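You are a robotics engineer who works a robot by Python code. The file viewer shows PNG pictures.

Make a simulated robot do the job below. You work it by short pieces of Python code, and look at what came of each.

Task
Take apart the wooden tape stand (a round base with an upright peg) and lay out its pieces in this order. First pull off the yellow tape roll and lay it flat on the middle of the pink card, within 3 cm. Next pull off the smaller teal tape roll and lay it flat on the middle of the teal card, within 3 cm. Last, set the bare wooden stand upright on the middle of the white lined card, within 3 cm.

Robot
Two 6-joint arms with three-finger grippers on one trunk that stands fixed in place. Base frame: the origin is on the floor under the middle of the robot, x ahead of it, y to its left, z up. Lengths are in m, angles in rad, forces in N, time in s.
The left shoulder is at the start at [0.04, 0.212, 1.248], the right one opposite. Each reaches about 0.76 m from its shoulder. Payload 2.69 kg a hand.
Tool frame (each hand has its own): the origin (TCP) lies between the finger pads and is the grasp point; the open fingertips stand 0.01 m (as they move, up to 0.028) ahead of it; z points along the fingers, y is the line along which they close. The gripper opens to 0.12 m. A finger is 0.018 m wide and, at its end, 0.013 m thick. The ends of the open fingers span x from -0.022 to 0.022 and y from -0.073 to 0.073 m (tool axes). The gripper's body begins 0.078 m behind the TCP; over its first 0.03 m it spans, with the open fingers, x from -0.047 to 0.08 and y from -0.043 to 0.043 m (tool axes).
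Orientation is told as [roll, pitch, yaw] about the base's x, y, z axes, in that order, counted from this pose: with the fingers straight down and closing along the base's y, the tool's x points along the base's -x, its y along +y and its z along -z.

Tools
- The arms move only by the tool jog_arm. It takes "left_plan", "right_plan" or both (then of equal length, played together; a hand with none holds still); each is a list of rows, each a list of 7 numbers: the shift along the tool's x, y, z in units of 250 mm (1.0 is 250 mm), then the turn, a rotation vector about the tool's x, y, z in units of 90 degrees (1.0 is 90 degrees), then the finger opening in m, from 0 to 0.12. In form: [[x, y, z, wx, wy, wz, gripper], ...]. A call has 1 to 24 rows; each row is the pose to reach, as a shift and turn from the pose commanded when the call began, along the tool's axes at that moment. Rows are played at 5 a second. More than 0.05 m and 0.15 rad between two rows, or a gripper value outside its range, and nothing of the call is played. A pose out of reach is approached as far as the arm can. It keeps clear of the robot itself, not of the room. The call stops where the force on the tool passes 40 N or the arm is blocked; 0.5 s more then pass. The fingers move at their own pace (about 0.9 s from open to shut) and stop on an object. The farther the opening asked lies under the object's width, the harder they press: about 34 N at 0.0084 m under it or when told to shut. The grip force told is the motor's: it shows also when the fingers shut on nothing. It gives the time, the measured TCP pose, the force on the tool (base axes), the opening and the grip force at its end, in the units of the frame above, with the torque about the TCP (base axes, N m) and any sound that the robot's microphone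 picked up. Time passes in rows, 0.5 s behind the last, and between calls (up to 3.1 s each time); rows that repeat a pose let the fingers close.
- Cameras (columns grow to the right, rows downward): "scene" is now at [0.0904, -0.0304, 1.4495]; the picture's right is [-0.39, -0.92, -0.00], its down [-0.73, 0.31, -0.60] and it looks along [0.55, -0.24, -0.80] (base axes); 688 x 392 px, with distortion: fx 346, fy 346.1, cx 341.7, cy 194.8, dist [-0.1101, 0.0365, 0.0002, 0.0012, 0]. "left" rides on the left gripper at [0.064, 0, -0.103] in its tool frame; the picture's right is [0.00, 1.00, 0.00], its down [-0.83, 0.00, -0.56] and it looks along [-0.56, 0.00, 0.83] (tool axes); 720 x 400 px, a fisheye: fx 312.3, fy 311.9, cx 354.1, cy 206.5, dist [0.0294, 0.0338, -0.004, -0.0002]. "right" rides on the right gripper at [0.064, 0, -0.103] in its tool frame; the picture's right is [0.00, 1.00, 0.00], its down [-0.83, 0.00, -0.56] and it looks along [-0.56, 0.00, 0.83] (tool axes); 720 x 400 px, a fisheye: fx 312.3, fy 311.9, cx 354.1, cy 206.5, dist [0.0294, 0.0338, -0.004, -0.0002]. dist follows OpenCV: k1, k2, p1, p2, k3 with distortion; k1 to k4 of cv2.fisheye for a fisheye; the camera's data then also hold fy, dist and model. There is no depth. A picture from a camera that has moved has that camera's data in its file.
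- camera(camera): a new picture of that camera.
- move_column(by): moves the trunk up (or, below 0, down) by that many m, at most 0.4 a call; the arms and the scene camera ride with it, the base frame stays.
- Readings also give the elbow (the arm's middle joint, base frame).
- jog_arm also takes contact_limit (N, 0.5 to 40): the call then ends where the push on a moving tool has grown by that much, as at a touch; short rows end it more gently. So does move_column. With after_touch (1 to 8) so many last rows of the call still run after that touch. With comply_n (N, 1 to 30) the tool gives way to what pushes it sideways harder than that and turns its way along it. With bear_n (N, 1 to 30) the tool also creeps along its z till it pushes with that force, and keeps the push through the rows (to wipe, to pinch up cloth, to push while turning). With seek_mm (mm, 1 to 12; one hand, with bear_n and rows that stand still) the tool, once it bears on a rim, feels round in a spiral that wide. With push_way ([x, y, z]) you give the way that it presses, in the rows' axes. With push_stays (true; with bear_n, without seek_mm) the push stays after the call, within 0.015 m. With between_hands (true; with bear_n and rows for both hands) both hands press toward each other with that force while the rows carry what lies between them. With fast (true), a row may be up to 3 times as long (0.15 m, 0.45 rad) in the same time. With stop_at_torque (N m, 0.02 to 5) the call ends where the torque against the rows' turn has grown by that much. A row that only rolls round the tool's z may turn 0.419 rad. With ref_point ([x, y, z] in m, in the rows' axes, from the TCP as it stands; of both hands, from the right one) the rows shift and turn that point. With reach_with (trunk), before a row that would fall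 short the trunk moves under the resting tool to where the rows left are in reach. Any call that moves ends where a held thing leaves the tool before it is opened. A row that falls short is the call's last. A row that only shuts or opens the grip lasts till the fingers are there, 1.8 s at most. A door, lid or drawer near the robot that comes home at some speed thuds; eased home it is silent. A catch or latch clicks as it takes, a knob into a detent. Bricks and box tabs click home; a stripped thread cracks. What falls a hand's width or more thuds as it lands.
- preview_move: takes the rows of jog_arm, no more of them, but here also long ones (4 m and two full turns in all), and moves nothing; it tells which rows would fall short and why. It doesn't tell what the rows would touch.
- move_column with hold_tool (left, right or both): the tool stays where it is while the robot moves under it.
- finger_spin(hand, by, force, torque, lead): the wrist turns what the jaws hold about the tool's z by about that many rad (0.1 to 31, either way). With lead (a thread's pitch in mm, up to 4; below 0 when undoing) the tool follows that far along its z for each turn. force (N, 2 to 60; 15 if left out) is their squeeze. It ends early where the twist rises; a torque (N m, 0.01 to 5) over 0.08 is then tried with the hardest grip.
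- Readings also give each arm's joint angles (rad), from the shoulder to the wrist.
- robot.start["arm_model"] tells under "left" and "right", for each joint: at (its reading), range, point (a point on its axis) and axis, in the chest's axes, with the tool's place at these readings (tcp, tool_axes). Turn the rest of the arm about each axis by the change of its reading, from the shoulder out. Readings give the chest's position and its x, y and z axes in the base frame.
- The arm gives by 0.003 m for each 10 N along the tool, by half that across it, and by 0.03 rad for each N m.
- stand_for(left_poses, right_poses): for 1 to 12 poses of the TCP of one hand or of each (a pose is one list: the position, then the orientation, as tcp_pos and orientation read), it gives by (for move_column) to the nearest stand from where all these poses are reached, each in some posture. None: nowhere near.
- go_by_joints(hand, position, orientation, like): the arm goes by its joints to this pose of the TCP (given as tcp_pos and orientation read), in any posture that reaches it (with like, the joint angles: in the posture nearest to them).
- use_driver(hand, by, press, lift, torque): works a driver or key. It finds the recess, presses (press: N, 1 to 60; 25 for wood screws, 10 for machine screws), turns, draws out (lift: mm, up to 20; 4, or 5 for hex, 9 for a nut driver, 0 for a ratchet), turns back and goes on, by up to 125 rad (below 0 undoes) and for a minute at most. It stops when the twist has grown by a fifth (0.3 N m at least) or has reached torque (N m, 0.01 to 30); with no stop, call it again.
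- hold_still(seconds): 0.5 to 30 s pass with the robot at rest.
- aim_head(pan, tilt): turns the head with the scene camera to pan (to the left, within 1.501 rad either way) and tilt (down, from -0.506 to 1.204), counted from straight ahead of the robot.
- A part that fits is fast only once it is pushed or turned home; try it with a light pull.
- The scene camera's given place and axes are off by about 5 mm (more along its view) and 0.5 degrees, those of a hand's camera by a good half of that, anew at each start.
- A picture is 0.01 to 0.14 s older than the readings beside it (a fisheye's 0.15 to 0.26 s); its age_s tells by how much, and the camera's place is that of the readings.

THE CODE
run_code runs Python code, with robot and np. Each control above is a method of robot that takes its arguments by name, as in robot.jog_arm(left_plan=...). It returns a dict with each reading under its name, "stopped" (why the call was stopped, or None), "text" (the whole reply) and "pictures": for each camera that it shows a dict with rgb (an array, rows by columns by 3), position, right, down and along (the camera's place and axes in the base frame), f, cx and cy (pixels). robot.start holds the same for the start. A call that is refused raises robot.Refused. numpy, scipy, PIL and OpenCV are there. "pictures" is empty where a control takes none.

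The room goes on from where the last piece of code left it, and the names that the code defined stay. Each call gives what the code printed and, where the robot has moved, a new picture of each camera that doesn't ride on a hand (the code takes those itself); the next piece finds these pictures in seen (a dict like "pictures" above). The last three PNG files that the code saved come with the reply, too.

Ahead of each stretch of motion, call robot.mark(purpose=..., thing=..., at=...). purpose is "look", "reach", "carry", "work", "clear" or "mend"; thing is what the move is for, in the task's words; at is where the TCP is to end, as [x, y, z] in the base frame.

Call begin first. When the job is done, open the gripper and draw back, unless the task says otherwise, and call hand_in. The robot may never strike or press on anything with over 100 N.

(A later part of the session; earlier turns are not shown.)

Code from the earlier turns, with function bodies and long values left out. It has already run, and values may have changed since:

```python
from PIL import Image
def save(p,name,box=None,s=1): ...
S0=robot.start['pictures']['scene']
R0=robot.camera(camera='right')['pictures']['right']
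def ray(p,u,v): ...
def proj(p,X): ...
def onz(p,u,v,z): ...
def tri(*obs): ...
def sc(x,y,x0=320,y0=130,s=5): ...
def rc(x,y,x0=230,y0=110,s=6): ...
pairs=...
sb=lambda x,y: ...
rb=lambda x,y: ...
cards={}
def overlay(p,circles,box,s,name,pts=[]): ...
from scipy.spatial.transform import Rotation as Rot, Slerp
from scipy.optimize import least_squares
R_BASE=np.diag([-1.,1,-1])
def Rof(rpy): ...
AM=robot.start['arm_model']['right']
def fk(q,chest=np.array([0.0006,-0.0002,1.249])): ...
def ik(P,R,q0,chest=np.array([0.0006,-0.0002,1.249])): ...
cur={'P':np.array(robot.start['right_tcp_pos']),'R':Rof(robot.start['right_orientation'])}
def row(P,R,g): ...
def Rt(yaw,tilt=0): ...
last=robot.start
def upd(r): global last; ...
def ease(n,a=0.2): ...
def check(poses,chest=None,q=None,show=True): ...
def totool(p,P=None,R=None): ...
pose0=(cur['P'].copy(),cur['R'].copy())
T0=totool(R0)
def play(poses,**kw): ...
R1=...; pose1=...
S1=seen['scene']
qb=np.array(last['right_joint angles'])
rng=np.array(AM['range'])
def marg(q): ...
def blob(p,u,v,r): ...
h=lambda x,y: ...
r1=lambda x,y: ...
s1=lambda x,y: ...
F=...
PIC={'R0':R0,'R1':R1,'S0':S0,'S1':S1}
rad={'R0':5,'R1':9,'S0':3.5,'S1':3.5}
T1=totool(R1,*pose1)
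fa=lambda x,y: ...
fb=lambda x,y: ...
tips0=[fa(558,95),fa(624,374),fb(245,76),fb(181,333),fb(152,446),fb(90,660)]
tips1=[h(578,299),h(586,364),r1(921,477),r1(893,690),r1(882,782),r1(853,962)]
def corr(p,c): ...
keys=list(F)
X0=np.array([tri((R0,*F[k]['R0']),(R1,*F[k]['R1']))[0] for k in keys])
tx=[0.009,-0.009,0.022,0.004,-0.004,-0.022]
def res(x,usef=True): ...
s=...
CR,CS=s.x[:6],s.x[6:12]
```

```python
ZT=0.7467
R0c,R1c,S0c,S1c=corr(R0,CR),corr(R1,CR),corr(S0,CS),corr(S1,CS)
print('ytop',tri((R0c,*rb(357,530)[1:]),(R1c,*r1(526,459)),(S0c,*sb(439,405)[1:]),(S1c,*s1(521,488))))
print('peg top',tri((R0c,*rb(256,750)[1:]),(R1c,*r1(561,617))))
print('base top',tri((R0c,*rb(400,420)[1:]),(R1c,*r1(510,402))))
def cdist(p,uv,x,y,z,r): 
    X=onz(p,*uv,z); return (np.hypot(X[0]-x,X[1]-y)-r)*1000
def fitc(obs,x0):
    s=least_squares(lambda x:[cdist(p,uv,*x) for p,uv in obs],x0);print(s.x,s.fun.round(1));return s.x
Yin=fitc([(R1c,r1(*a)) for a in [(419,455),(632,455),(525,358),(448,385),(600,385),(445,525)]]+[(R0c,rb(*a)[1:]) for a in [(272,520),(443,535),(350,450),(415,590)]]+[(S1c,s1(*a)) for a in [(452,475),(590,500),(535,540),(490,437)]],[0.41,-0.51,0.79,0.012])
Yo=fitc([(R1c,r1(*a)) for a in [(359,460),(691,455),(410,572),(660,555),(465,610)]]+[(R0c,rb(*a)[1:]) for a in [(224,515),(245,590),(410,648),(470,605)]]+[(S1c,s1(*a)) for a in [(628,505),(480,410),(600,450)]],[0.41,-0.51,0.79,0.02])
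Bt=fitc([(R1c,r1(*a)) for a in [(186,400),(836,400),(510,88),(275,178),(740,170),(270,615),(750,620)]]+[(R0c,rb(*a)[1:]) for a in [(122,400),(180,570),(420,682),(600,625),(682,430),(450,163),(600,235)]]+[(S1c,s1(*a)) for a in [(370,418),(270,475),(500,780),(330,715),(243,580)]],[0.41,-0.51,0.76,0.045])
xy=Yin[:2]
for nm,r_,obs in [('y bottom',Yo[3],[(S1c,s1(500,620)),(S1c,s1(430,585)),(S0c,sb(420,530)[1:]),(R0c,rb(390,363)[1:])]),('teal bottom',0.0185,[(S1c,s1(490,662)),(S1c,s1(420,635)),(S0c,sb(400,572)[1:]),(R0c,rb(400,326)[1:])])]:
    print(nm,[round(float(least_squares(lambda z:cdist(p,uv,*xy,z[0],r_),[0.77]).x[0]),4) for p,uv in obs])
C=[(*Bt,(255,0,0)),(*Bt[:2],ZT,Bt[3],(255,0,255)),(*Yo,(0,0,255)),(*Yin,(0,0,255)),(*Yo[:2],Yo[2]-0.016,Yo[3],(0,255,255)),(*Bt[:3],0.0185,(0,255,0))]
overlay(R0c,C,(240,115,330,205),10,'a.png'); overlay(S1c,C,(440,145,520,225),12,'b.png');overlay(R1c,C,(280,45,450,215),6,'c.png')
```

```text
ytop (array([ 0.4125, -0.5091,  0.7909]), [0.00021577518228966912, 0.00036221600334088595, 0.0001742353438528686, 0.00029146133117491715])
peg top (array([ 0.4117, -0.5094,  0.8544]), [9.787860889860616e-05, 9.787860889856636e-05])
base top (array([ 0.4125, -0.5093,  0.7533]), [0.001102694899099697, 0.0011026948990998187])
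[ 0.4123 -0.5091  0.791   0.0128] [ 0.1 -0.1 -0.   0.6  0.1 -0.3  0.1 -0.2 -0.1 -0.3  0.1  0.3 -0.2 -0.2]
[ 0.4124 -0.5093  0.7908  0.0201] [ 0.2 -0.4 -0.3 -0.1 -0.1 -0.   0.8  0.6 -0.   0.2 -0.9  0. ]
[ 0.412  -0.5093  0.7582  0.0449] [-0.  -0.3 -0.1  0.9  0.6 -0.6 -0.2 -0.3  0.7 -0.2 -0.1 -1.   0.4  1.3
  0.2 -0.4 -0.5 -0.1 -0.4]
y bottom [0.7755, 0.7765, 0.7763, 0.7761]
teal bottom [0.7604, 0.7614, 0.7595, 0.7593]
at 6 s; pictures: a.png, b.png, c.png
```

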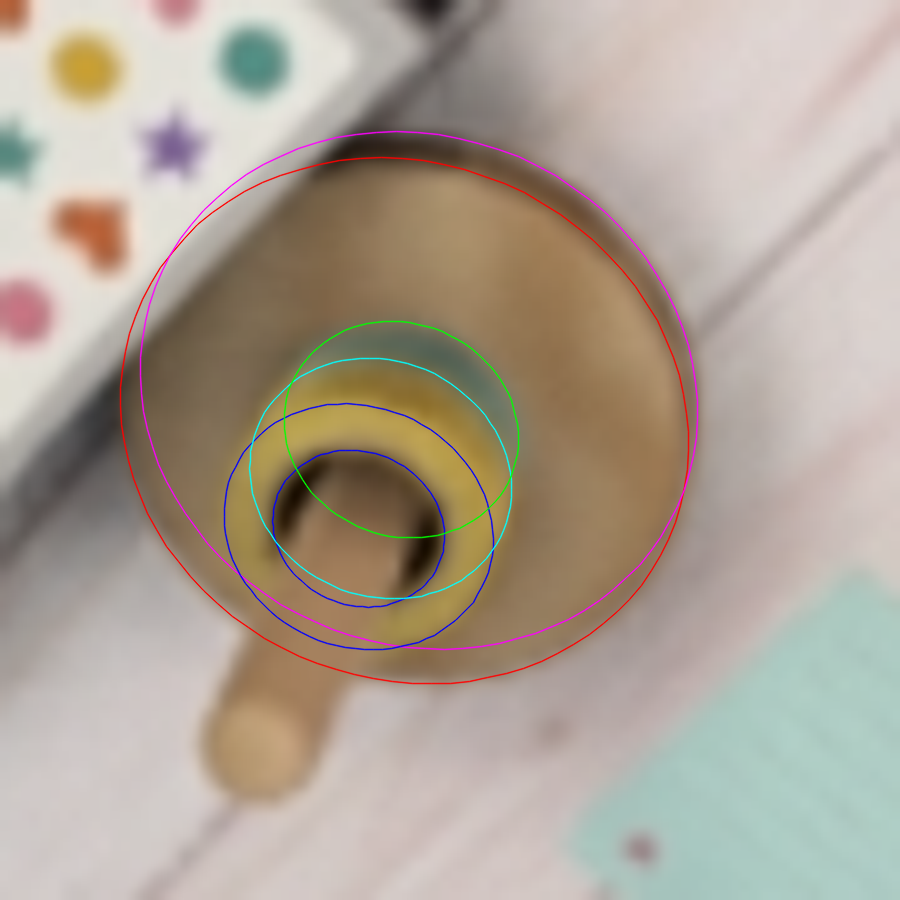

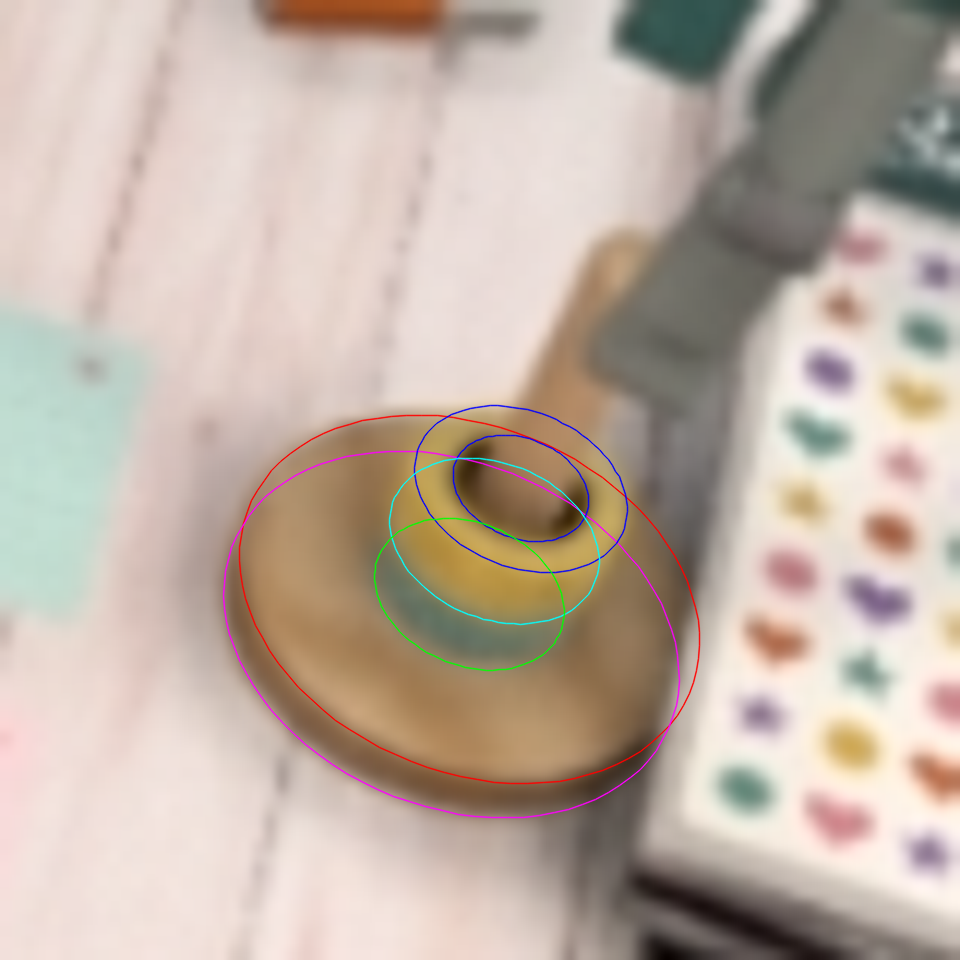

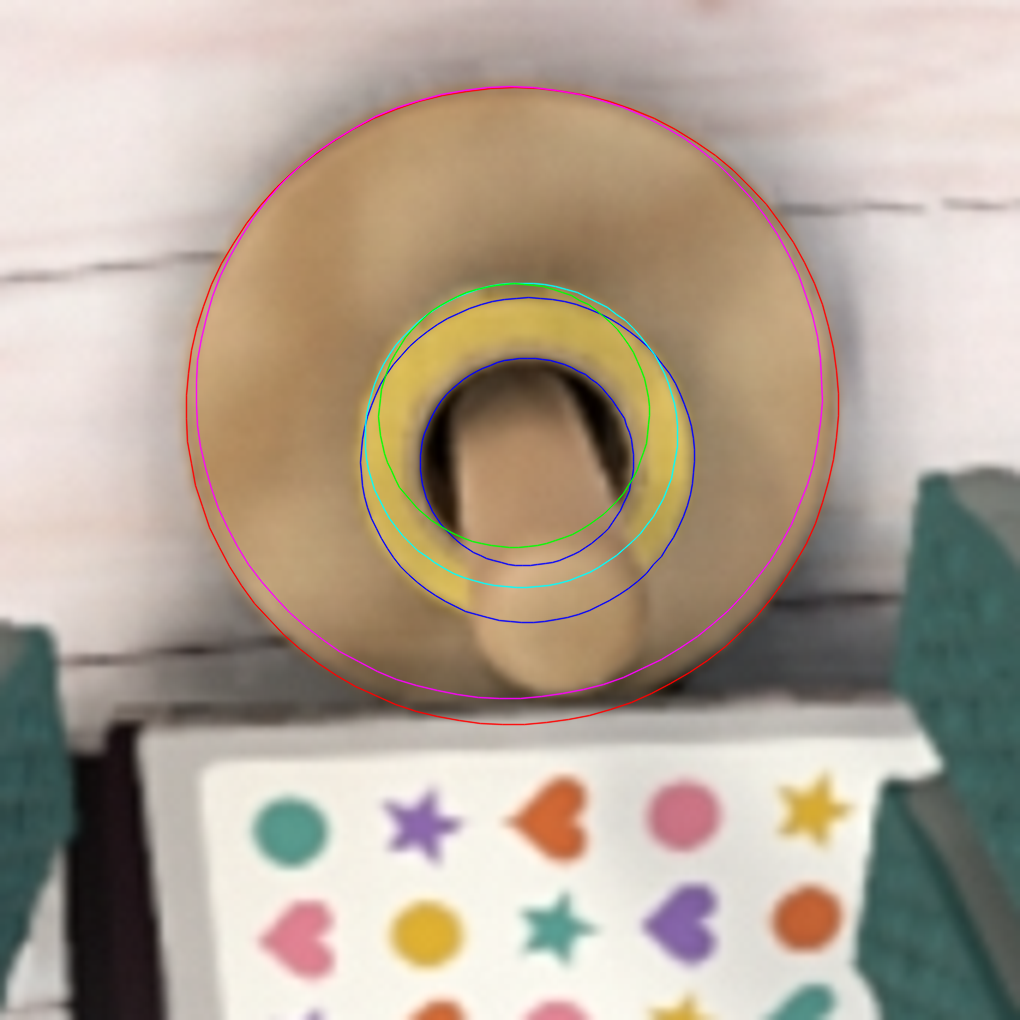

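```python
for n in ['teal','wh','pink']:
    a=np.array([onz(S0c,*sc(*pairs[n+k][0])[1:],ZT) for k in 'ABCD']); b=np.array([onz(R0c,*rc(*pairs[n+k][1])[1:],ZT) for k in 'ABCD'])
    print(n,a.mean(0),b.mean(0),np.linalg.norm(b-np.roll(b,1,0),axis=1)); cards[n]=(a.mean(0)+b.mean(0))/2
ST=np.array([0.4123,-0.5092])
e1,e2=onz(R1c,*r1(140,712),0.767),onz(R1c,*r1(880,692),0.767);d=(e2-e1)[:2];d/=np.linalg.norm(d);NB=np.array([-d[1],d[0]]);print('book edge dist',(ST-e1[:2])@NB,NB)
def tcp_for(pt,R,off=(0,0.0015,0.023)): return np.array(pt)-R@np.array(off)
for dz in [-0.22,-0.24]:
    ch=np.array([0.0006,-0.0002,1.249+dz])
    L=[('hover',(*ST,0.885),Rt(-2.45,0.2)),('y',(*ST,0.786),Rt(-2.45,0.15)),('pinkhi',(*cards['pink'][:2],0.85),Rt(-2.45,0.15)),('pink',(*cards['pink'][:2],0.757),Rt(-2.45,0.15)),('t',(*ST,0.772),Rt(-2.55,0.2)),('tealhi',(*cards['teal'][:2],0.85),Rt(-2.55,0.2)),('teal',(*cards['teal'][:2],0.758),Rt(-2.55,0.2)),('peg',(*ST,0.82),Rt(-2.2,0.8)),('white',(*cards['wh'][:2],0.82),Rt(-2.2,0.8))]
    for nm,pt,R in L:
        q,e=ik(tcp_for(pt,R),R,qb,ch); print(dz,nm,q.round(3),round(e,4),round(marg(q),3))
    print(robot.preview_move(right_plan=[row(tcp_for(pt,R)+[0,0,-0.051-dz],R,0.064) for nm,pt,R in L])['text'])
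```

```text
teal [ 0.5065 -0.4328  0.7467] [ 0.5051 -0.4312  0.7467] [0.0765 0.1021 0.0754 0.1016]
wh [ 0.5215 -0.2908  0.7467] [ 0.519  -0.2883  0.7467] [0.0756 0.1016 0.0754 0.1005]
pink [ 0.4367 -0.3607  0.7467] [ 0.4335 -0.3598  0.7467] [0.0748 0.1021 0.0742 0.1012]
book edge dist 0.03835888285778716 [0.7485 0.6632]
-0.22 hover [-0.549  2.232  0.     1.158 -0.59   1.201 -1.084] 0.0 0.333
-0.22 y [-0.791  2.22   0.     1.223 -0.56   0.946 -1.104] 0.0 0.346
-0.22 pinkhi [-0.598  2.556  0.     1.625 -0.482  0.813 -0.736] 0.0 0.01
-0.22 pink [-0.838  2.545 -0.     1.645 -0.48   0.557 -0.761] 0.0 0.02
-0.22 t [-0.784  2.17  -0.     1.267 -0.574  0.867 -1.016] 0.0 0.368
-0.22 tealhi [-0.909  2.557 -0.     1.002 -0.194  1.057 -1.001] 0.0 0.009
-0.22 teal [-1.111  2.55  -0.     1.026 -0.091  0.853 -1.087] 0.0 0.016
-0.22 peg [-1.022  2.014  0.     0.767  0.253  1.383 -2.011] 0.0 0.13
-0.22 white [-0.911  2.467  0.     1.452  0.642  0.72  -2.017] 0.0 0.098
every row is in reach
-0.24 hover [-0.527  2.255  0.     1.121 -0.574  1.257 -1.091] 0.0 0.311
-0.24 y [-0.735  2.221 -0.     1.22  -0.585  1.    -1.084] 0.0 0.344
-0.24 pinkhi [-0.557  2.566  0.     1.604 -0.465  0.872 -0.743] 0.0 -0.001
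-0.24 pink [-0.78   2.542  0.     1.651 -0.495  0.609 -0.744] 0.0 0.024
-0.24 t [-0.721  2.168 -0.     1.27  -0.61   0.922 -0.988] 0.0 0.398
-0.24 tealhi [-0.879  2.564 -0.     0.974 -0.201  1.113 -0.993] 0.0 0.001
-0.24 teal [-1.059  2.548  0.     1.035 -0.124  0.89  -1.061] 0.0 0.018
-0.24 peg [-0.927  2.004 -0.     0.783  0.174  1.396 -1.953] 0.0 0.225
-0.24 white [-0.853  2.463 -0.     1.46   0.576  0.73  -1.94 ] 0.0 0.103
every row is in reach
at 6 s; pictures: scene
```

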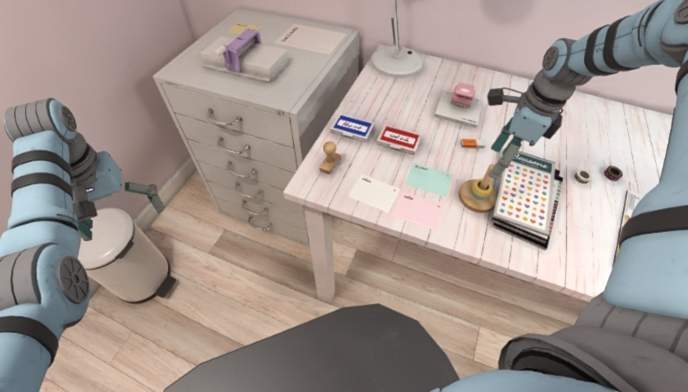

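```python
def line(P1,R1_,g,n,P0=None,R0_=None,g0=None,a=0.25):
    P0=cur['P'] if P0 is None else np.array(P0);R0_=cur['R'] if R0_ is None else R0_;g0=g if g0 is None else g0
    sl=Slerp([0,1],Rot.from_matrix([R0_,R1_]))
    return [(P0+(np.array(P1)-P0)*s,sl(min(1,s)).as_matrix(),g0+(g-g0)*s) for s in ease(n,a)]
def snap(name='r.png',s=2):
    p=corr(robot.camera(camera='right')['pictures']['right'],CR); save(p,name,None,s); return p
RY=Rt(-2.45,0.19); PY=tcp_for((*ST,0.786),RY)
robot.mark(purpose='reach',thing='yellow tape roll',at=PY.tolist())
upd(robot.move_column(by=-0.18,hold_tool='right'))
if last['stopped'] is None:
    play(line(PY,RY,0.064,8))
print(PY)
R2=snap()
C=[(*Bt,(255,0,0)),(*Yo,(0,0,255)),(*Yin,(0,0,255)),(*Yo[:2],0.776,Yo[3],(0,255,255)),(*Bt[:2],0.761,0.0185,(0,255,0))]
overlay(R2,C,(250,60,490,260),5,'c.png',[cur['P']+cur['R']@[tx[i],0.0021+(-1 if i<2 else 1)*0.0328,0.029] for i in range(6)])
```

```text
stopped None t 9.3 P [0.3999, -0.5062, 0.9045] o [0.003, 0.116, -2.45] F [1.0, -0.2, -0.1] M [-0.02, 0.0, -0.01] w 0.0641 gf 0.0 q [-0.529, 2.272, 0.0, 1.197, -0.651, 1.236, -1.016] chest [0.0004, -0.0, 1.0177]
stopped None t 11.2 P [0.4083, -0.511, 0.8068] o [-0.009, 0.192, -2.447] F [-0.5, -0.2, -0.4] M [-0.05, -0.01, -0.01] w 0.0641 gf 0.0 q [-0.754, 2.192, 0.0, 1.213, -0.545, 0.972, -1.136] chest [0.0006, -0.0001, 1.0178]
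[ 0.408  -0.5108  0.8086]
at 11 s; pictures: scene, r.png, c.png
```

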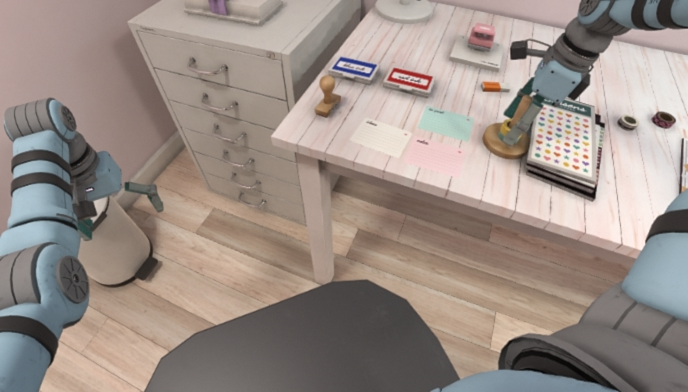

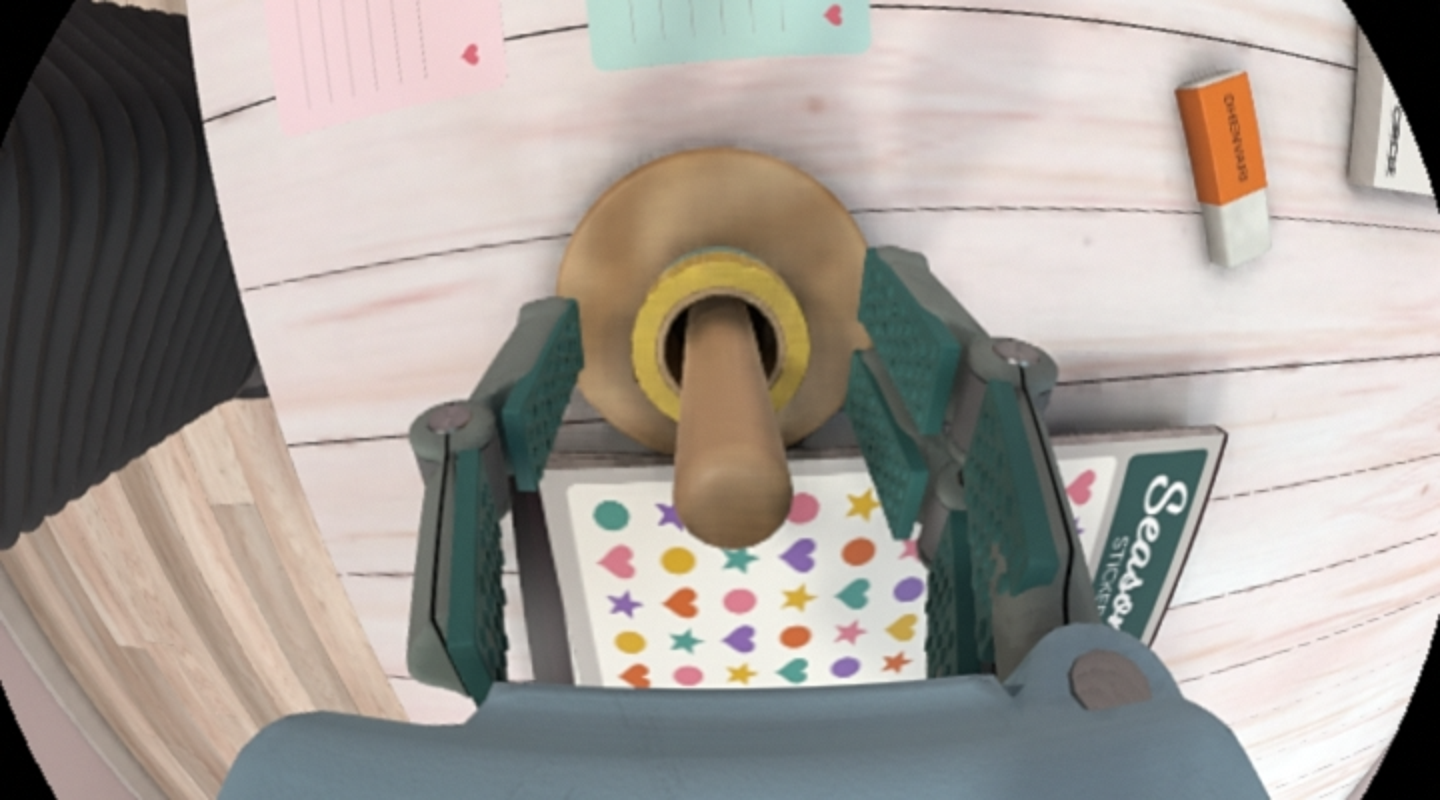

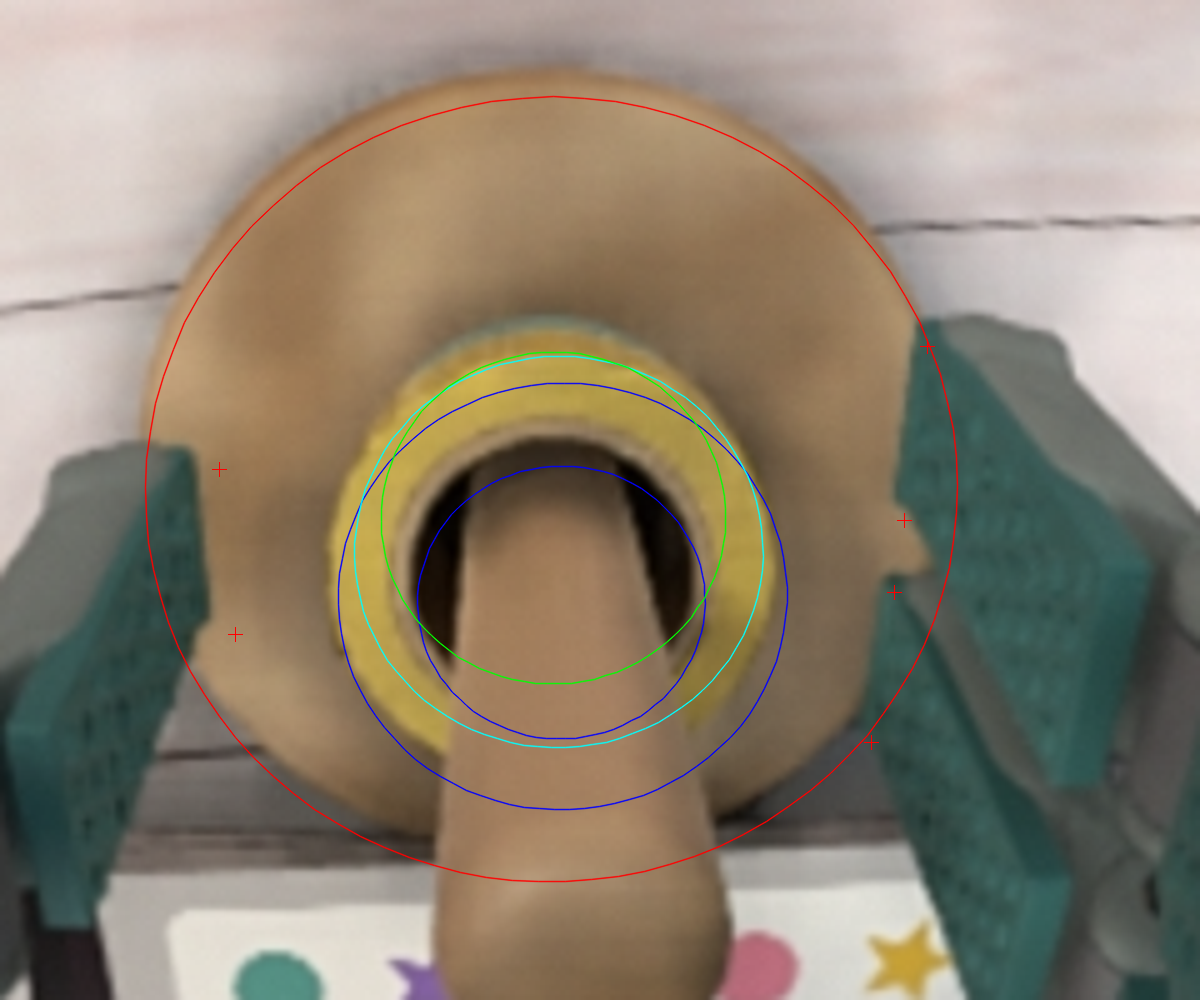

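```python
rr=robot.camera(camera='right'); print(rr['text'])
R2raw=rr['pictures']['right']
for T in (T0,T1,totool(R2raw)): print(T['position'],T['right'],T['along'])
def tool_from_cam(p):
    Mt=np.stack([T0['right'],T0['down'],T0['along']],1);M=np.stack([p['right'],p['down'],p['along']],1)
    R=Rot.from_matrix(M@Mt.T).as_matrix(); return p['position']-R@T0['position'],R
P_,R_=tool_from_cam(R2raw);print(P_,Rot.from_matrix(R_@R_BASE.T).as_euler('xyz'))
S2=seen['scene']; save(S2,'b.png',(470,80,560,170),11)
```

```text
taken
[ 0.063  -0.0007 -0.1041] [0.0065 1.     0.    ] [-0.5577  0.0036  0.83  ]
[ 0.0641  0.0013 -0.1037] [0.0056 0.9999 0.002 ] [-0.556   0.0015  0.8312]
[ 0.0667 -0.0005 -0.105 ] [ 0.0048  1.     -0.0003] [-0.5551  0.003   0.8318]
[ 0.4113 -0.5086  0.8083] [-0.009   0.1951 -2.4487]
at 11 s; pictures: b.png
```

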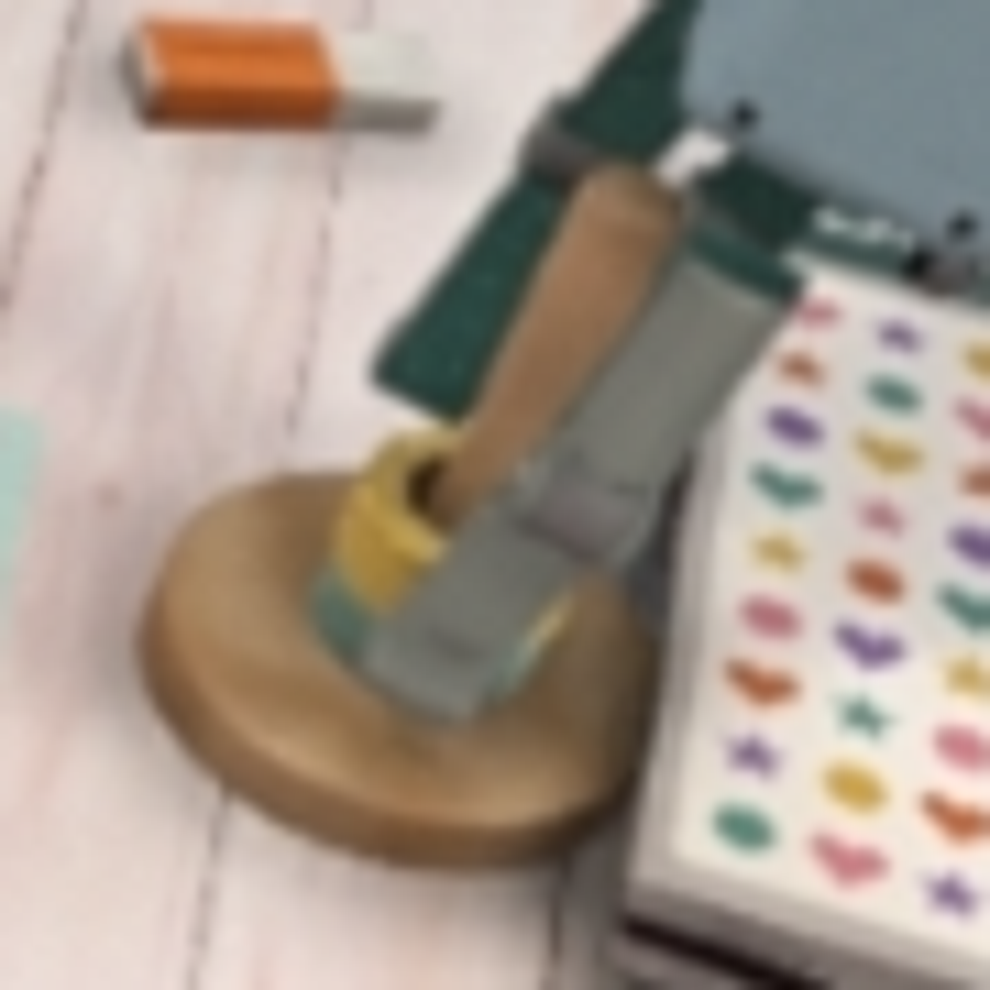

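```python
pose2=(cur['P'].copy(),cur['R'].copy())
s2=lambda x,y:(470+x/11-.5,80+y/11-.5); r2=lambda x,y:(250+x/5-.5,60+y/5-.5)
add={'th':{'R2':h(833,15)},'ph':{'R2':h(471,55)},'d1':{'R2':h(611,515),'S2':s2(744,828)},'d2':{'R2':h(678,560),'S2':s2(854,793)},'d3':{'S2':s2(770,617)},'d4':{'S2':s2(751,753)},'knot':{'R2':h(815,104),'S2':s2(108,495)}}
PIC.update(R2=R2raw,S2=S2);rad.update(R2=12,S2=4.5)
for k,f in add.items():
    for c,uv in f.items():
        n=uv
        if k[0]=='d': n=blob(PIC[c],*uv,rad[c])
        F[k][c]=n if np.hypot(n[0]-uv[0],n[1]-uv[1])<0.8 else uv
TN=dict(T0);TN['position']=np.array([0.064,0,-0.104])
TP={'R0':pose0,'R1':pose1,'R2':pose2}
def toworld(T,P,R):
    t=dict(T);t['position']=P+R@T['position']
    for k in ('right','down','along'): t[k]=R@T[k]
    return t
tips2=[r2(193,449),r2(210,612),r2(917,321),r2(893,498),r2(884,577),r2(862,722)]
circ={'in':{'R1':[r1(*a) for a in [(419,455),(632,455),(525,358),(448,385),(600,385),(445,525)]],'R0':[rb(*a)[1:] for a in [(272,520),(443,535),(350,450),(415,590)]],'S1':[s1(*a) for a in [(452,475),(590,500),(535,540),(490,437)]],'R2':[r2(*a) for a in [(410,580),(696,580),(550,436),(455,474),(650,474),(440,655)]]},
'out':{'R1':[r1(*a) for a in [(359,460),(691,455),(410,572),(660,555),(465,610)]],'R0':[rb(*a)[1:] for a in [(224,515),(245,590),(410,648),(470,605)]],'R2':[r2(*a) for a in [(330,580),(777,580),(385,712),(445,755)]]}}
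def res2(x):
    cr,cs=x[:6],x[6:12];ex=x[12:20];dp=x[20:56].reshape(6,6);X=x[56:].reshape(-1,3);r=[]
    r+=list(cr[:3]/0.0025)+list(cr[3:]/0.005)+list(cs[:3]/[0.004,0.004,0.007])+list(cs[3:]/0.007)
    Tc=corr(TN,cr);cam={}
    for i,c in enumerate(['R0','R1','R2']):
        P=TP[c][0]+dp[i,:3];R=Rot.from_rotvec(dp[i,3:]).as_matrix()@TP[c][1];cam[c]=toworld(Tc,P,R)
        r+=list(dp[i,:3]/0.001)+list(dp[i,3:]/0.002)+list((toworld(TN,P,R)['position']-PIC[c]['position'])/0.0015)
    for i,c in enumerate(['S0','S1','S2']):
        cam[c]=corr(PIC[c],cs+dp[3+i]); r+=list(dp[3+i,:3]/0.001)+list(dp[3+i,3:]/0.0015)
    for k,Xk in zip(keys,X):
        for c,uv in F[k].items(): r+=list((proj(cam[c],Xk)[0]-uv)/(0.4 if k!='knot' else 0.7))
        if k in('th','ph','knot'): r.append((Xk[2]-ex[2])/0.0005)
    for j,nm in enumerate(['in','out']):
        for c,L in circ[nm].items(): r+=[cdist(cam[c],uv,*ex[3:6],ex[6+j])/(0.2 if c=='R2' else 0.4) for uv in L]
    r+=list((proj(Tc,[[tx[i],-0.06 if i<2 else 0.06,ex[0]] for i in range(6)])-tips0).ravel()/0.8)
    r+=list((proj(Tc,[[tx[i],(-1 if i<2 else 1)*0.0322,ex[1]] for i in range(6)])-tips2).ravel()/0.8)
    r+=[(ex[0]-0.01)/0.001,(ex[1]-0.027)/0.002]
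    return np.array(r)
s=least_squares(res2,np.r_[np.zeros(12),0.01,0.027,0.747,*ST,0.791,0.0128,0.02,np.zeros(36),X0.ravel()])
print(s.cost,len(s.fun),s.x[:6],s.x[6:12]);print(s.x[12:20]);print(s.x[20:56].reshape(6,6));print(s.fun[-26:])
TC=corr(TN,s.x[:6]);dp=s.x[20:56].reshape(6,6);P2=pose2[0]+dp[2,:3];R2_=Rot.from_rotvec(dp[2,3:]).as_matrix()@pose2[1]
print('tip centre',P2+R2_@[0,0,0.028],'roll top in tool',R2_.T@(s.x[15:18]-P2))
```

```text
24.87130449445848 191 [-0.0039 -0.0009 -0.0005 -0.0008  0.0077  0.0036] [-0.0021  0.0012  0.0047 -0.0042 -0.006  -0.002 ]
[ 0.01    0.0264  0.7459  0.4111 -0.509   0.7899  0.0127  0.0201]
[[-0.0001  0.0005 -0.0003  0.0017  0.001   0.0002]
 [ 0.0008 -0.0007 -0.0009  0.001  -0.0004  0.0024]
 [ 0.0004  0.0002  0.0017 -0.0016  0.0007 -0.0024]
 [ 0.0001  0.     -0.     -0.0001  0.0003 -0.0001]
 [ 0.     -0.     -0.0001  0.0001  0.     -0.    ]
 [-0.0003  0.0001  0.0002 -0.0002 -0.0006  0.    ]]
[-0.0369 -0.3368 -0.0969  0.2062 -0.0284 -0.776  -0.0301  0.4017  0.0693
 -0.5431 -0.0535  0.737   0.6269 -0.7307  0.7495  1.2156 -0.6103 -1.0855
 -0.2935  0.2011 -0.586  -0.7635 -0.7276  1.9098 -0.0346 -0.2938]
tip centre [ 0.4126 -0.5072  0.781 ] roll top in tool [-0.0005  0.0004  0.0188]
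at 11 s; pictures: none, as the robot has not moved
```

```python
robot.mark(purpose='reach',thing='yellow tape roll',at=cur['P'].tolist())
upd(robot.jog_arm(right_plan=[[0,0,0,0,0,0,0.035]]))
def hand(name='r.png',box=(200,40,520,300),s=4):
    p=robot.camera(camera='right')['pictures']['right']; t=toworld(TC,cur['P'],cur['R']); t['rgb']=p['rgb']; save(t,name,box,s); return t
R3=hand()
```

```text
stopped None t 12.0 P [0.4084, -0.5109, 0.8069] o [-0.001, 0.198, -2.447] F [-0.4, -0.4, 0.2] M [-0.03, -0.01, 0.02] w 0.0396 gf 15.3 q [-0.744, 2.185, 0.0, 1.227, -0.56, 0.96, -1.127] chest [0.0005, -0.0, 1.0178]
at 12 s; pictures: scene, r.png
```

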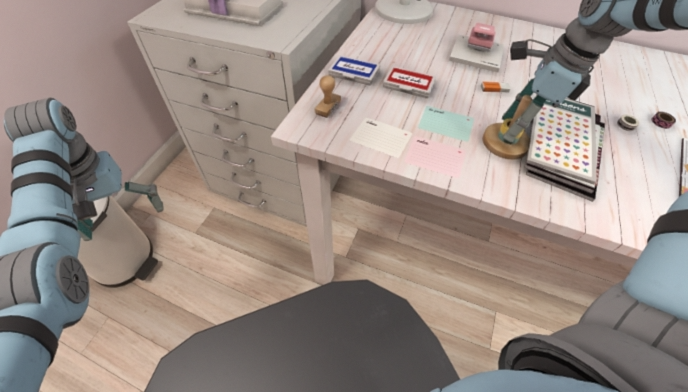

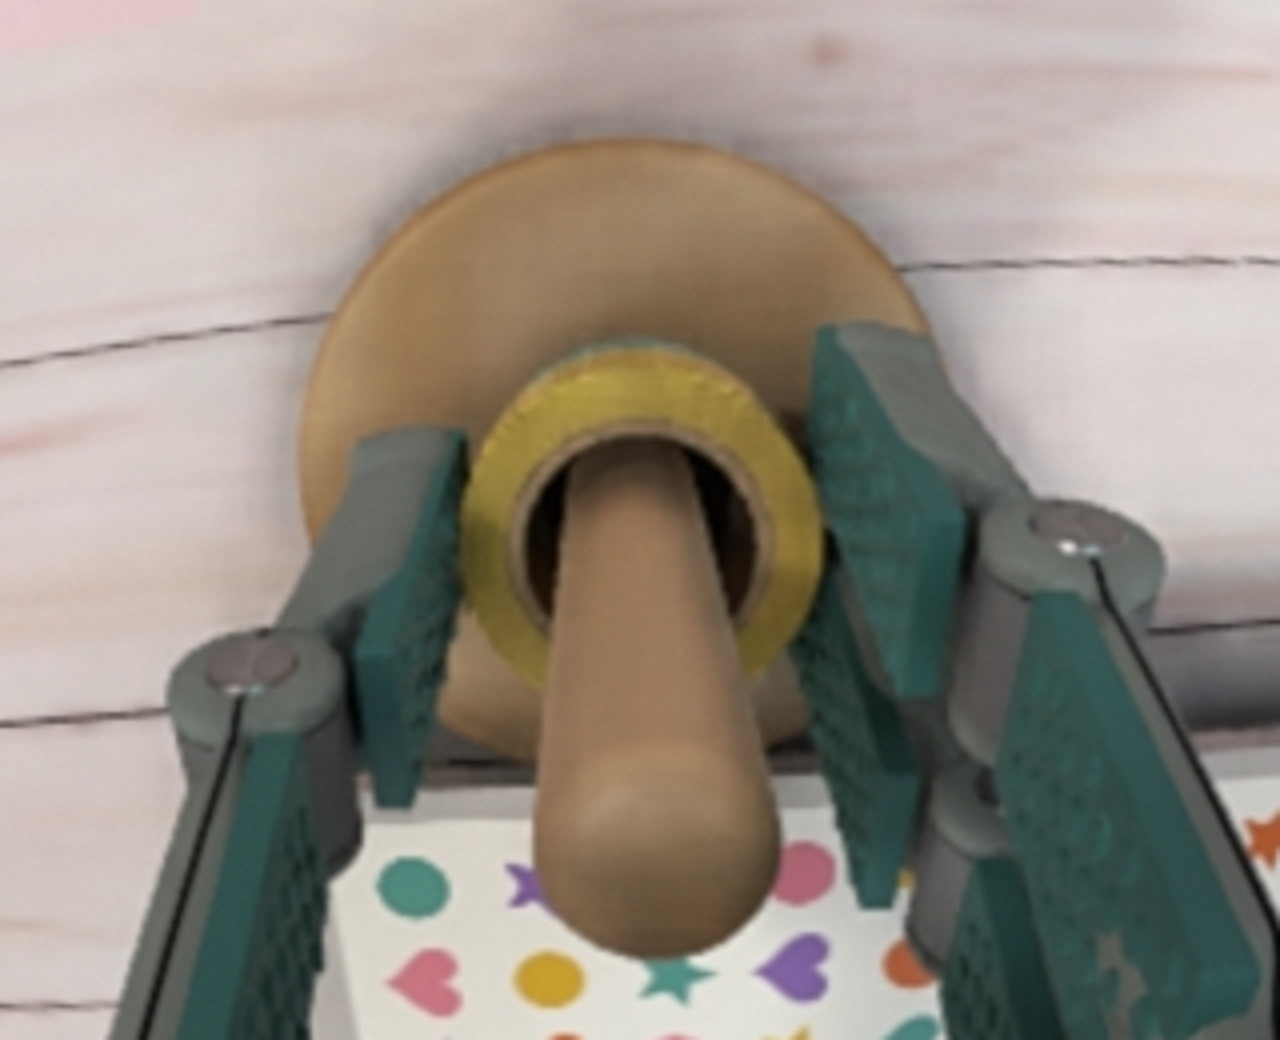

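```python
PgY=cur['P'].copy();RgY=cur['R'].copy()
Pup=PgY+[0,0,0.097]
robot.mark(purpose='work',thing='yellow tape roll',at=Pup.tolist())
play(line(Pup,RgY,0.035,9))
R4=hand(box=(120,0,600,300),s=3)
```

```text
stopped None t 14.3 P [0.4081, -0.511, 0.9048] o [-0.001, 0.198, -2.447] F [0.1, -0.3, -0.1] M [0.0, 0.02, 0.02] w 0.0396 gf 14.4 q [-0.548, 2.248, 0.0, 1.136, -0.576, 1.225, -1.094] chest [0.0005, -0.0001, 1.0178]
at 14 s; pictures: scene, r.png
```

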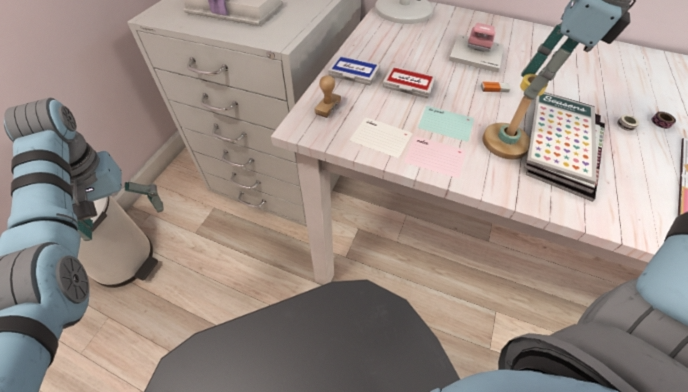

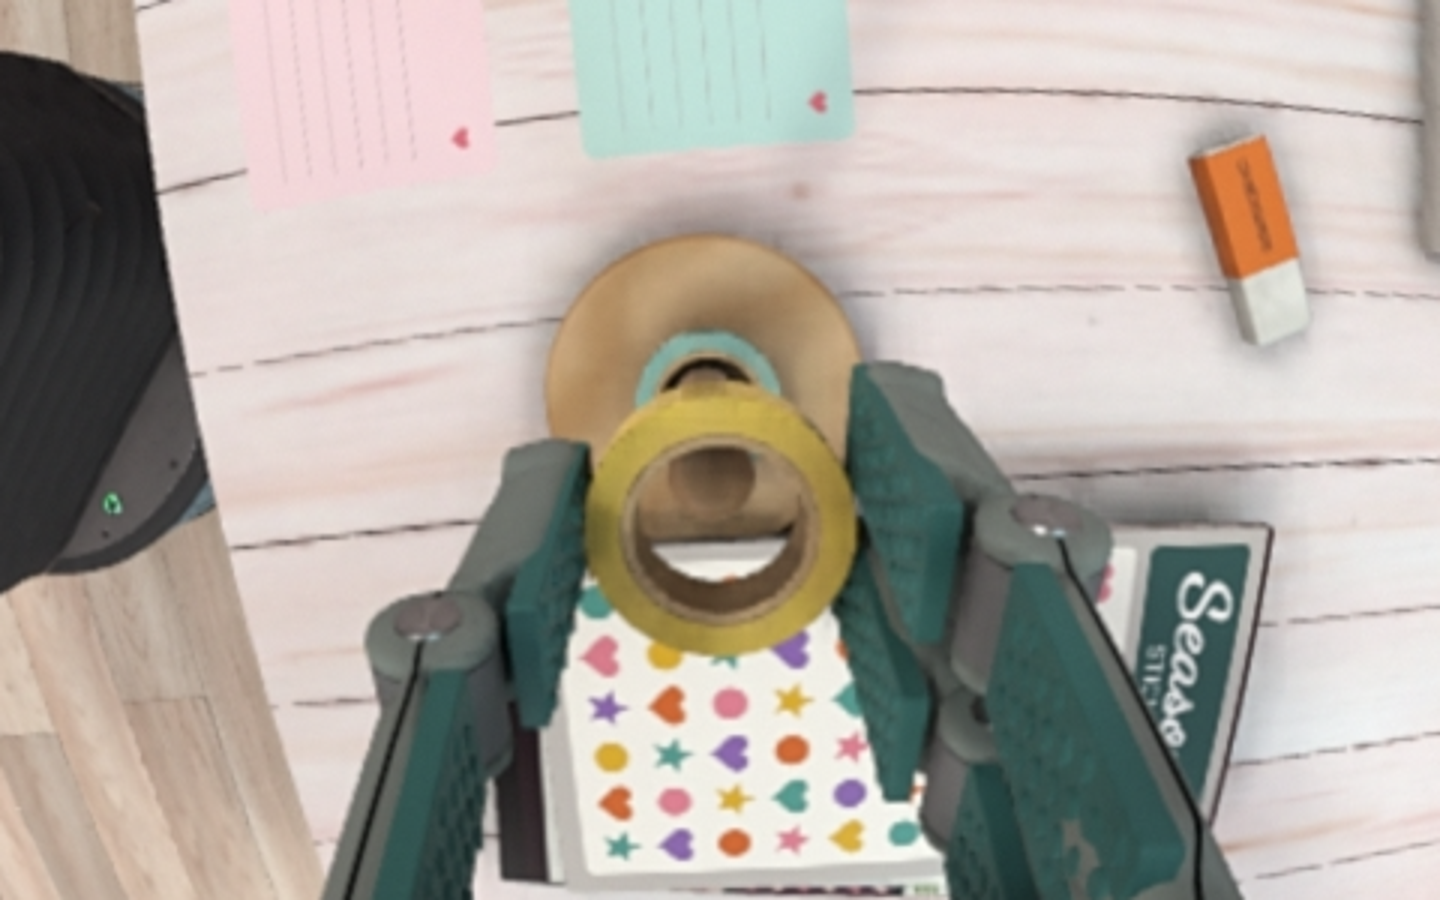

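```python
def bez(pts,R1_,g,n,g0=None,a=0.25,R0_=None,rs=(0,1)):
    pts=np.array(pts,float);t=np.linspace(0,1,400)[:,None]
    from math import comb
    m=len(pts)-1;Cv=sum(comb(m,i)*t**i*(1-t)**(m-i)*pts[i] for i in range(m+1))
    L=np.r_[0,np.cumsum(np.linalg.norm(np.diff(Cv,axis=0),axis=1))];L/=L[-1]
    sl=Slerp([0,1],Rot.from_matrix([cur['R'] if R0_ is None else R0_,R1_]));g0=g if g0 is None else g0
    return [(np.array([np.interp(s,L,Cv[:,k]) for k in range(3)]),sl(np.clip((s-rs[0])/(rs[1]-rs[0]),0,1)).as_matrix(),g0+(g-g0)*s) for s in ease(n,a)]
ST=np.array([0.4115,-0.509])
Ppl=np.r_[cards['pink'][:2]+PgY[:2]-ST,PgY[2]-0.0293]
A=cur['P'];B=Ppl+[0,0,0.007]
ps=bez([A,A+[*(0.65*(B-A)[:2]),0.0],B+[0,0,0.08],B],RgY,0.035,12,a=0.3)
check(ps)
pv=robot.preview_move(right_plan=[row(*p) for p in ps]+[row(Ppl-[0,0,0.004],RgY,0.035)])['text'];print(pv)
if 'fall short' not in pv:
    robot.mark(purpose='carry',thing='yellow tape roll',at=Ppl.tolist())
    play(ps)
    if last['stopped'] is None:
        z0=cur['P'][2];z1=Ppl[2]-0.003
        play([(np.r_[cur['P'][:2],z],cur['R'],0.035) for z in np.linspace(z0,z1,7)[1:]],contact_limit=2.5)
    R5=hand(box=(120,0,600,300),s=3); print(Ppl); print(last['text'])
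```

```text
[ 0.409 -0.507  0.905] 0.035 dP 0.004 dR 0.000 [-0.54  2.25  0.    1.15 -0.58  1.22 -1.08] 0.0
[ 0.41  -0.497  0.904] 0.035 dP 0.011 dR 0.000 [-0.52  2.26 -0.    1.2  -0.59  1.2  -1.04] 0.0
[ 0.413 -0.479  0.903] 0.035 dP 0.018 dR 0.000 [-0.5   2.28  0.    1.28 -0.6   1.15 -0.99] 0.0
[ 0.417 -0.455  0.899] 0.035 dP 0.025 dR 0.000 [-0.49  2.31  0.    1.37 -0.59  1.09 -0.92] 0.0
[ 0.421 -0.43   0.892] 0.035 dP 0.026 dR 0.000 [-0.5   2.36  0.    1.46 -0.58  1.02 -0.86] 0.0
[ 0.425 -0.407  0.88 ] 0.035 dP 0.026 dR 0.000 [-0.52  2.4   0.    1.53 -0.56  0.93 -0.81] 0.0
[ 0.428 -0.387  0.862] 0.035 dP 0.026 dR 0.000 [-0.56  2.44 -0.    1.59 -0.54  0.84 -0.78] 0.0
[ 0.43  -0.373  0.841] 0.035 dP 0.026 dR 0.000 [-0.62  2.47  0.    1.64 -0.53  0.75 -0.76] 0.0
[ 0.431 -0.365  0.817] 0.035 dP 0.025 dR 0.000 [-0.68  2.49 -0.    1.66 -0.51  0.66 -0.76] 0.0
[ 0.432 -0.363  0.799] 0.035 dP 0.018 dR 0.000 [-0.73  2.5   0.    1.67 -0.5   0.61 -0.77] 0.0
[ 0.432 -0.362  0.788] 0.035 dP 0.011 dR 0.000 [-0.76  2.5   0.    1.67 -0.5   0.58 -0.77] 0.0
[ 0.432 -0.362  0.785] 0.035 dP 0.004 dR 0.000 [-0.78  2.5   0.    1.67 -0.49  0.57 -0.78] 0.0
every row is in reach
stopped None t 17.1 P [0.4348, -0.3624, 0.7839] o [-0.003, 0.195, -2.446] F [-0.4, 0.1, -0.3] M [0.01, 0.04, -0.01] w 0.0396 gf 14.6 q [-0.784, 2.508, 0.0, 1.658, -0.48, 0.571, -0.785] chest [0.0005, 0.0001, 1.0179]
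stopped stopped in row 4 (right hand): the force on the tool changed by as much as was asked; the commanded pose now lies on the row's line, as far along as the tool got t 18.3 P [0.4317, -0.3608, 0.7826] o [-0.003, 0.195, -2.446] F [-0.5, 0.1, 0.6] M [-0.02, -0.01, 0.03] w 0.0396 gf 15.0 q [-0.789, 2.508, 0.0, 1.658, -0.48, 0.565, -0.785] chest [0.0003, 0.0002, 1.0178]
[ 0.432  -0.3621  0.7776]
t: 18.3
left_tcp_pos: [0.5521, 0.213, 0.7089]
left_orientation: [0.0, 0.0, -0.001]
left_contact_force: [-0.5, -0.7, -0.6]
left_moment: [0.01, -0.04, -0.01]
left_gripper_width: 0.1201
left_grasp_force: 0.1
left_joint angles: [1.091, 0.0, 0.0, 0.688, 0.0, -1.78, 0.0]
left_elbow: [0.3129, 0.2127, 0.909]
right_tcp_pos: [0.4317, -0.3608, 0.7826]
right_orientation: [-0.003, 0.195, -2.446]
right_contact_force: [-0.5, 0.1, 0.6]
right_moment: [-0.02, -0.01, 0.03]
right_gripper_width: 0.0396
right_grasp_force: 15.0
right_joint angles: [-0.789, 2.508, 0.0, 1.658, -0.48, 0.565, -0.785]
right_elbow: [0.2284, -0.3855, 1.1693]
right joints allow a turn about the tool's z of: [3.665, -2.094]
trunk travel left (down, up): [-0.145, 0.352]
chest position: [0.0003, 0.0002, 1.0178]
chest axes: [[1.0, 0.0, -0.0001], [0.0, 1.0, 0.0], [0.0001, 0.0, 1.0]]
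head pan, tilt: [-0.407, 0.923]
stopped in row 4 (right hand): the force on the tool changed by as much as was asked; the commanded pose now lies on the row's line, as far along as the tool got
at 18 s; pictures: scene, r.png
```

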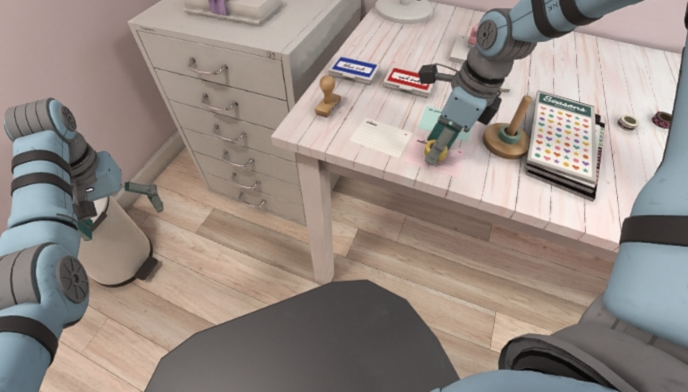

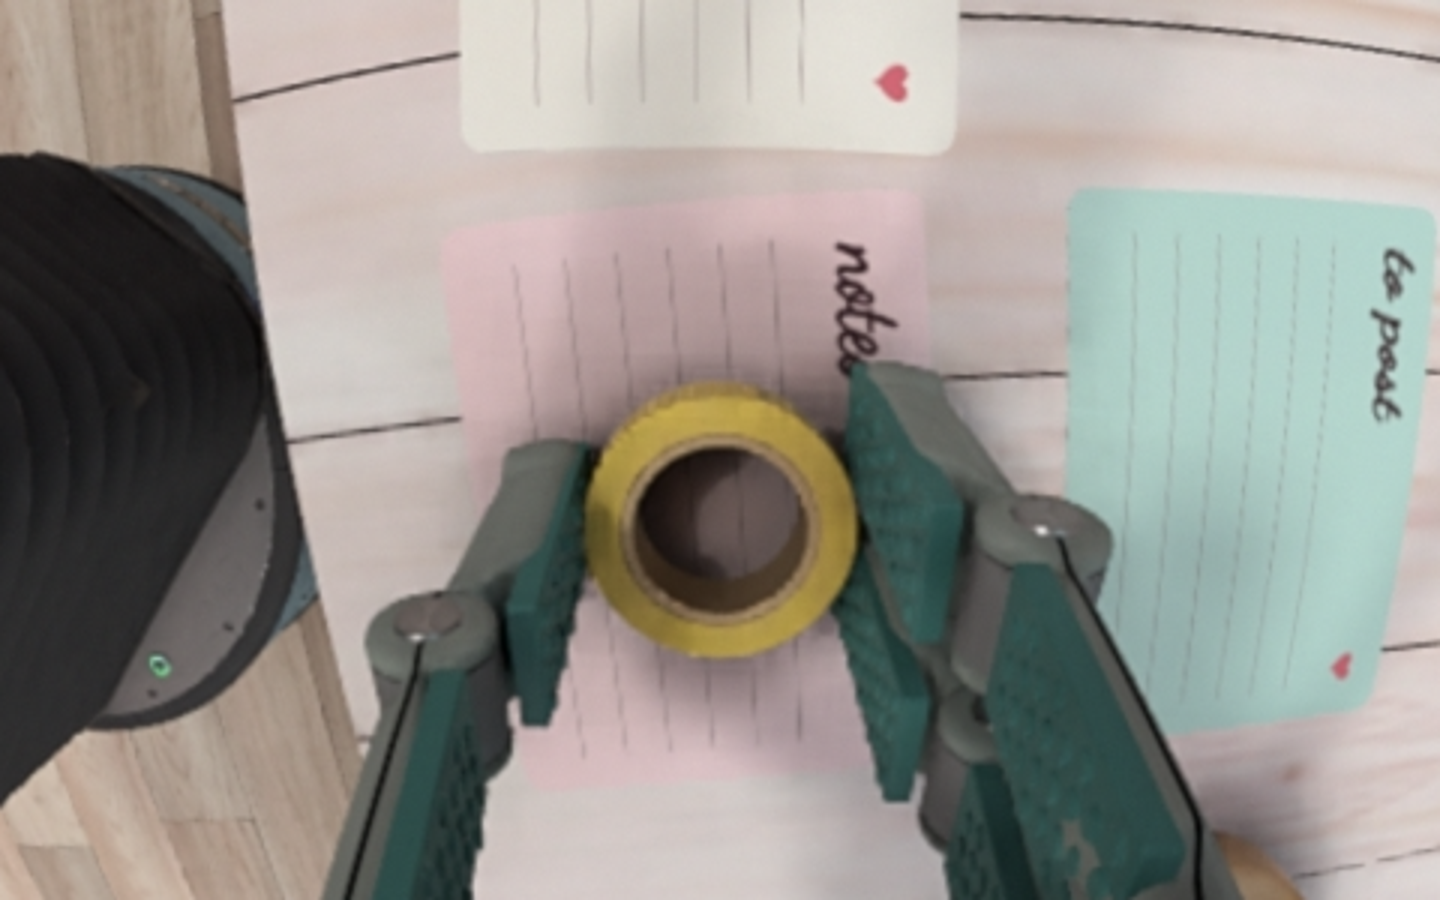

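```python
chs=np.array([0.0005,0,1.0178])
for q in ([-0.744,2.185,0,1.227,-0.56,0.96,-1.127],[-0.784,2.508,0,1.658,-0.48,0.571,-0.785],[-0.789,2.508,0,1.658,-0.48,0.565,-0.785]): print(fk(np.array(q),chs)[0])
box=(300,115,420,235)
ims=[Image.fromarray(p['rgb']).crop(box).resize((720,720),Image.BICUBIC) for p in (R2raw,R3,R4,R5)]
W=Image.new('RGB',(1440,1440))
for i,im in enumerate(ims): W.paste(im,(720*(i%2),720*(i//2)))
W.save('a.png'); S5=seen['scene']; save(S5,'b.png',(400,120,480,185),14)
```

```text
[ 0.4082 -0.511   0.8066]
[ 0.4331 -0.3619  0.7835]
[ 0.4332 -0.362   0.7817]
at 18 s; pictures: a.png, b.png
```

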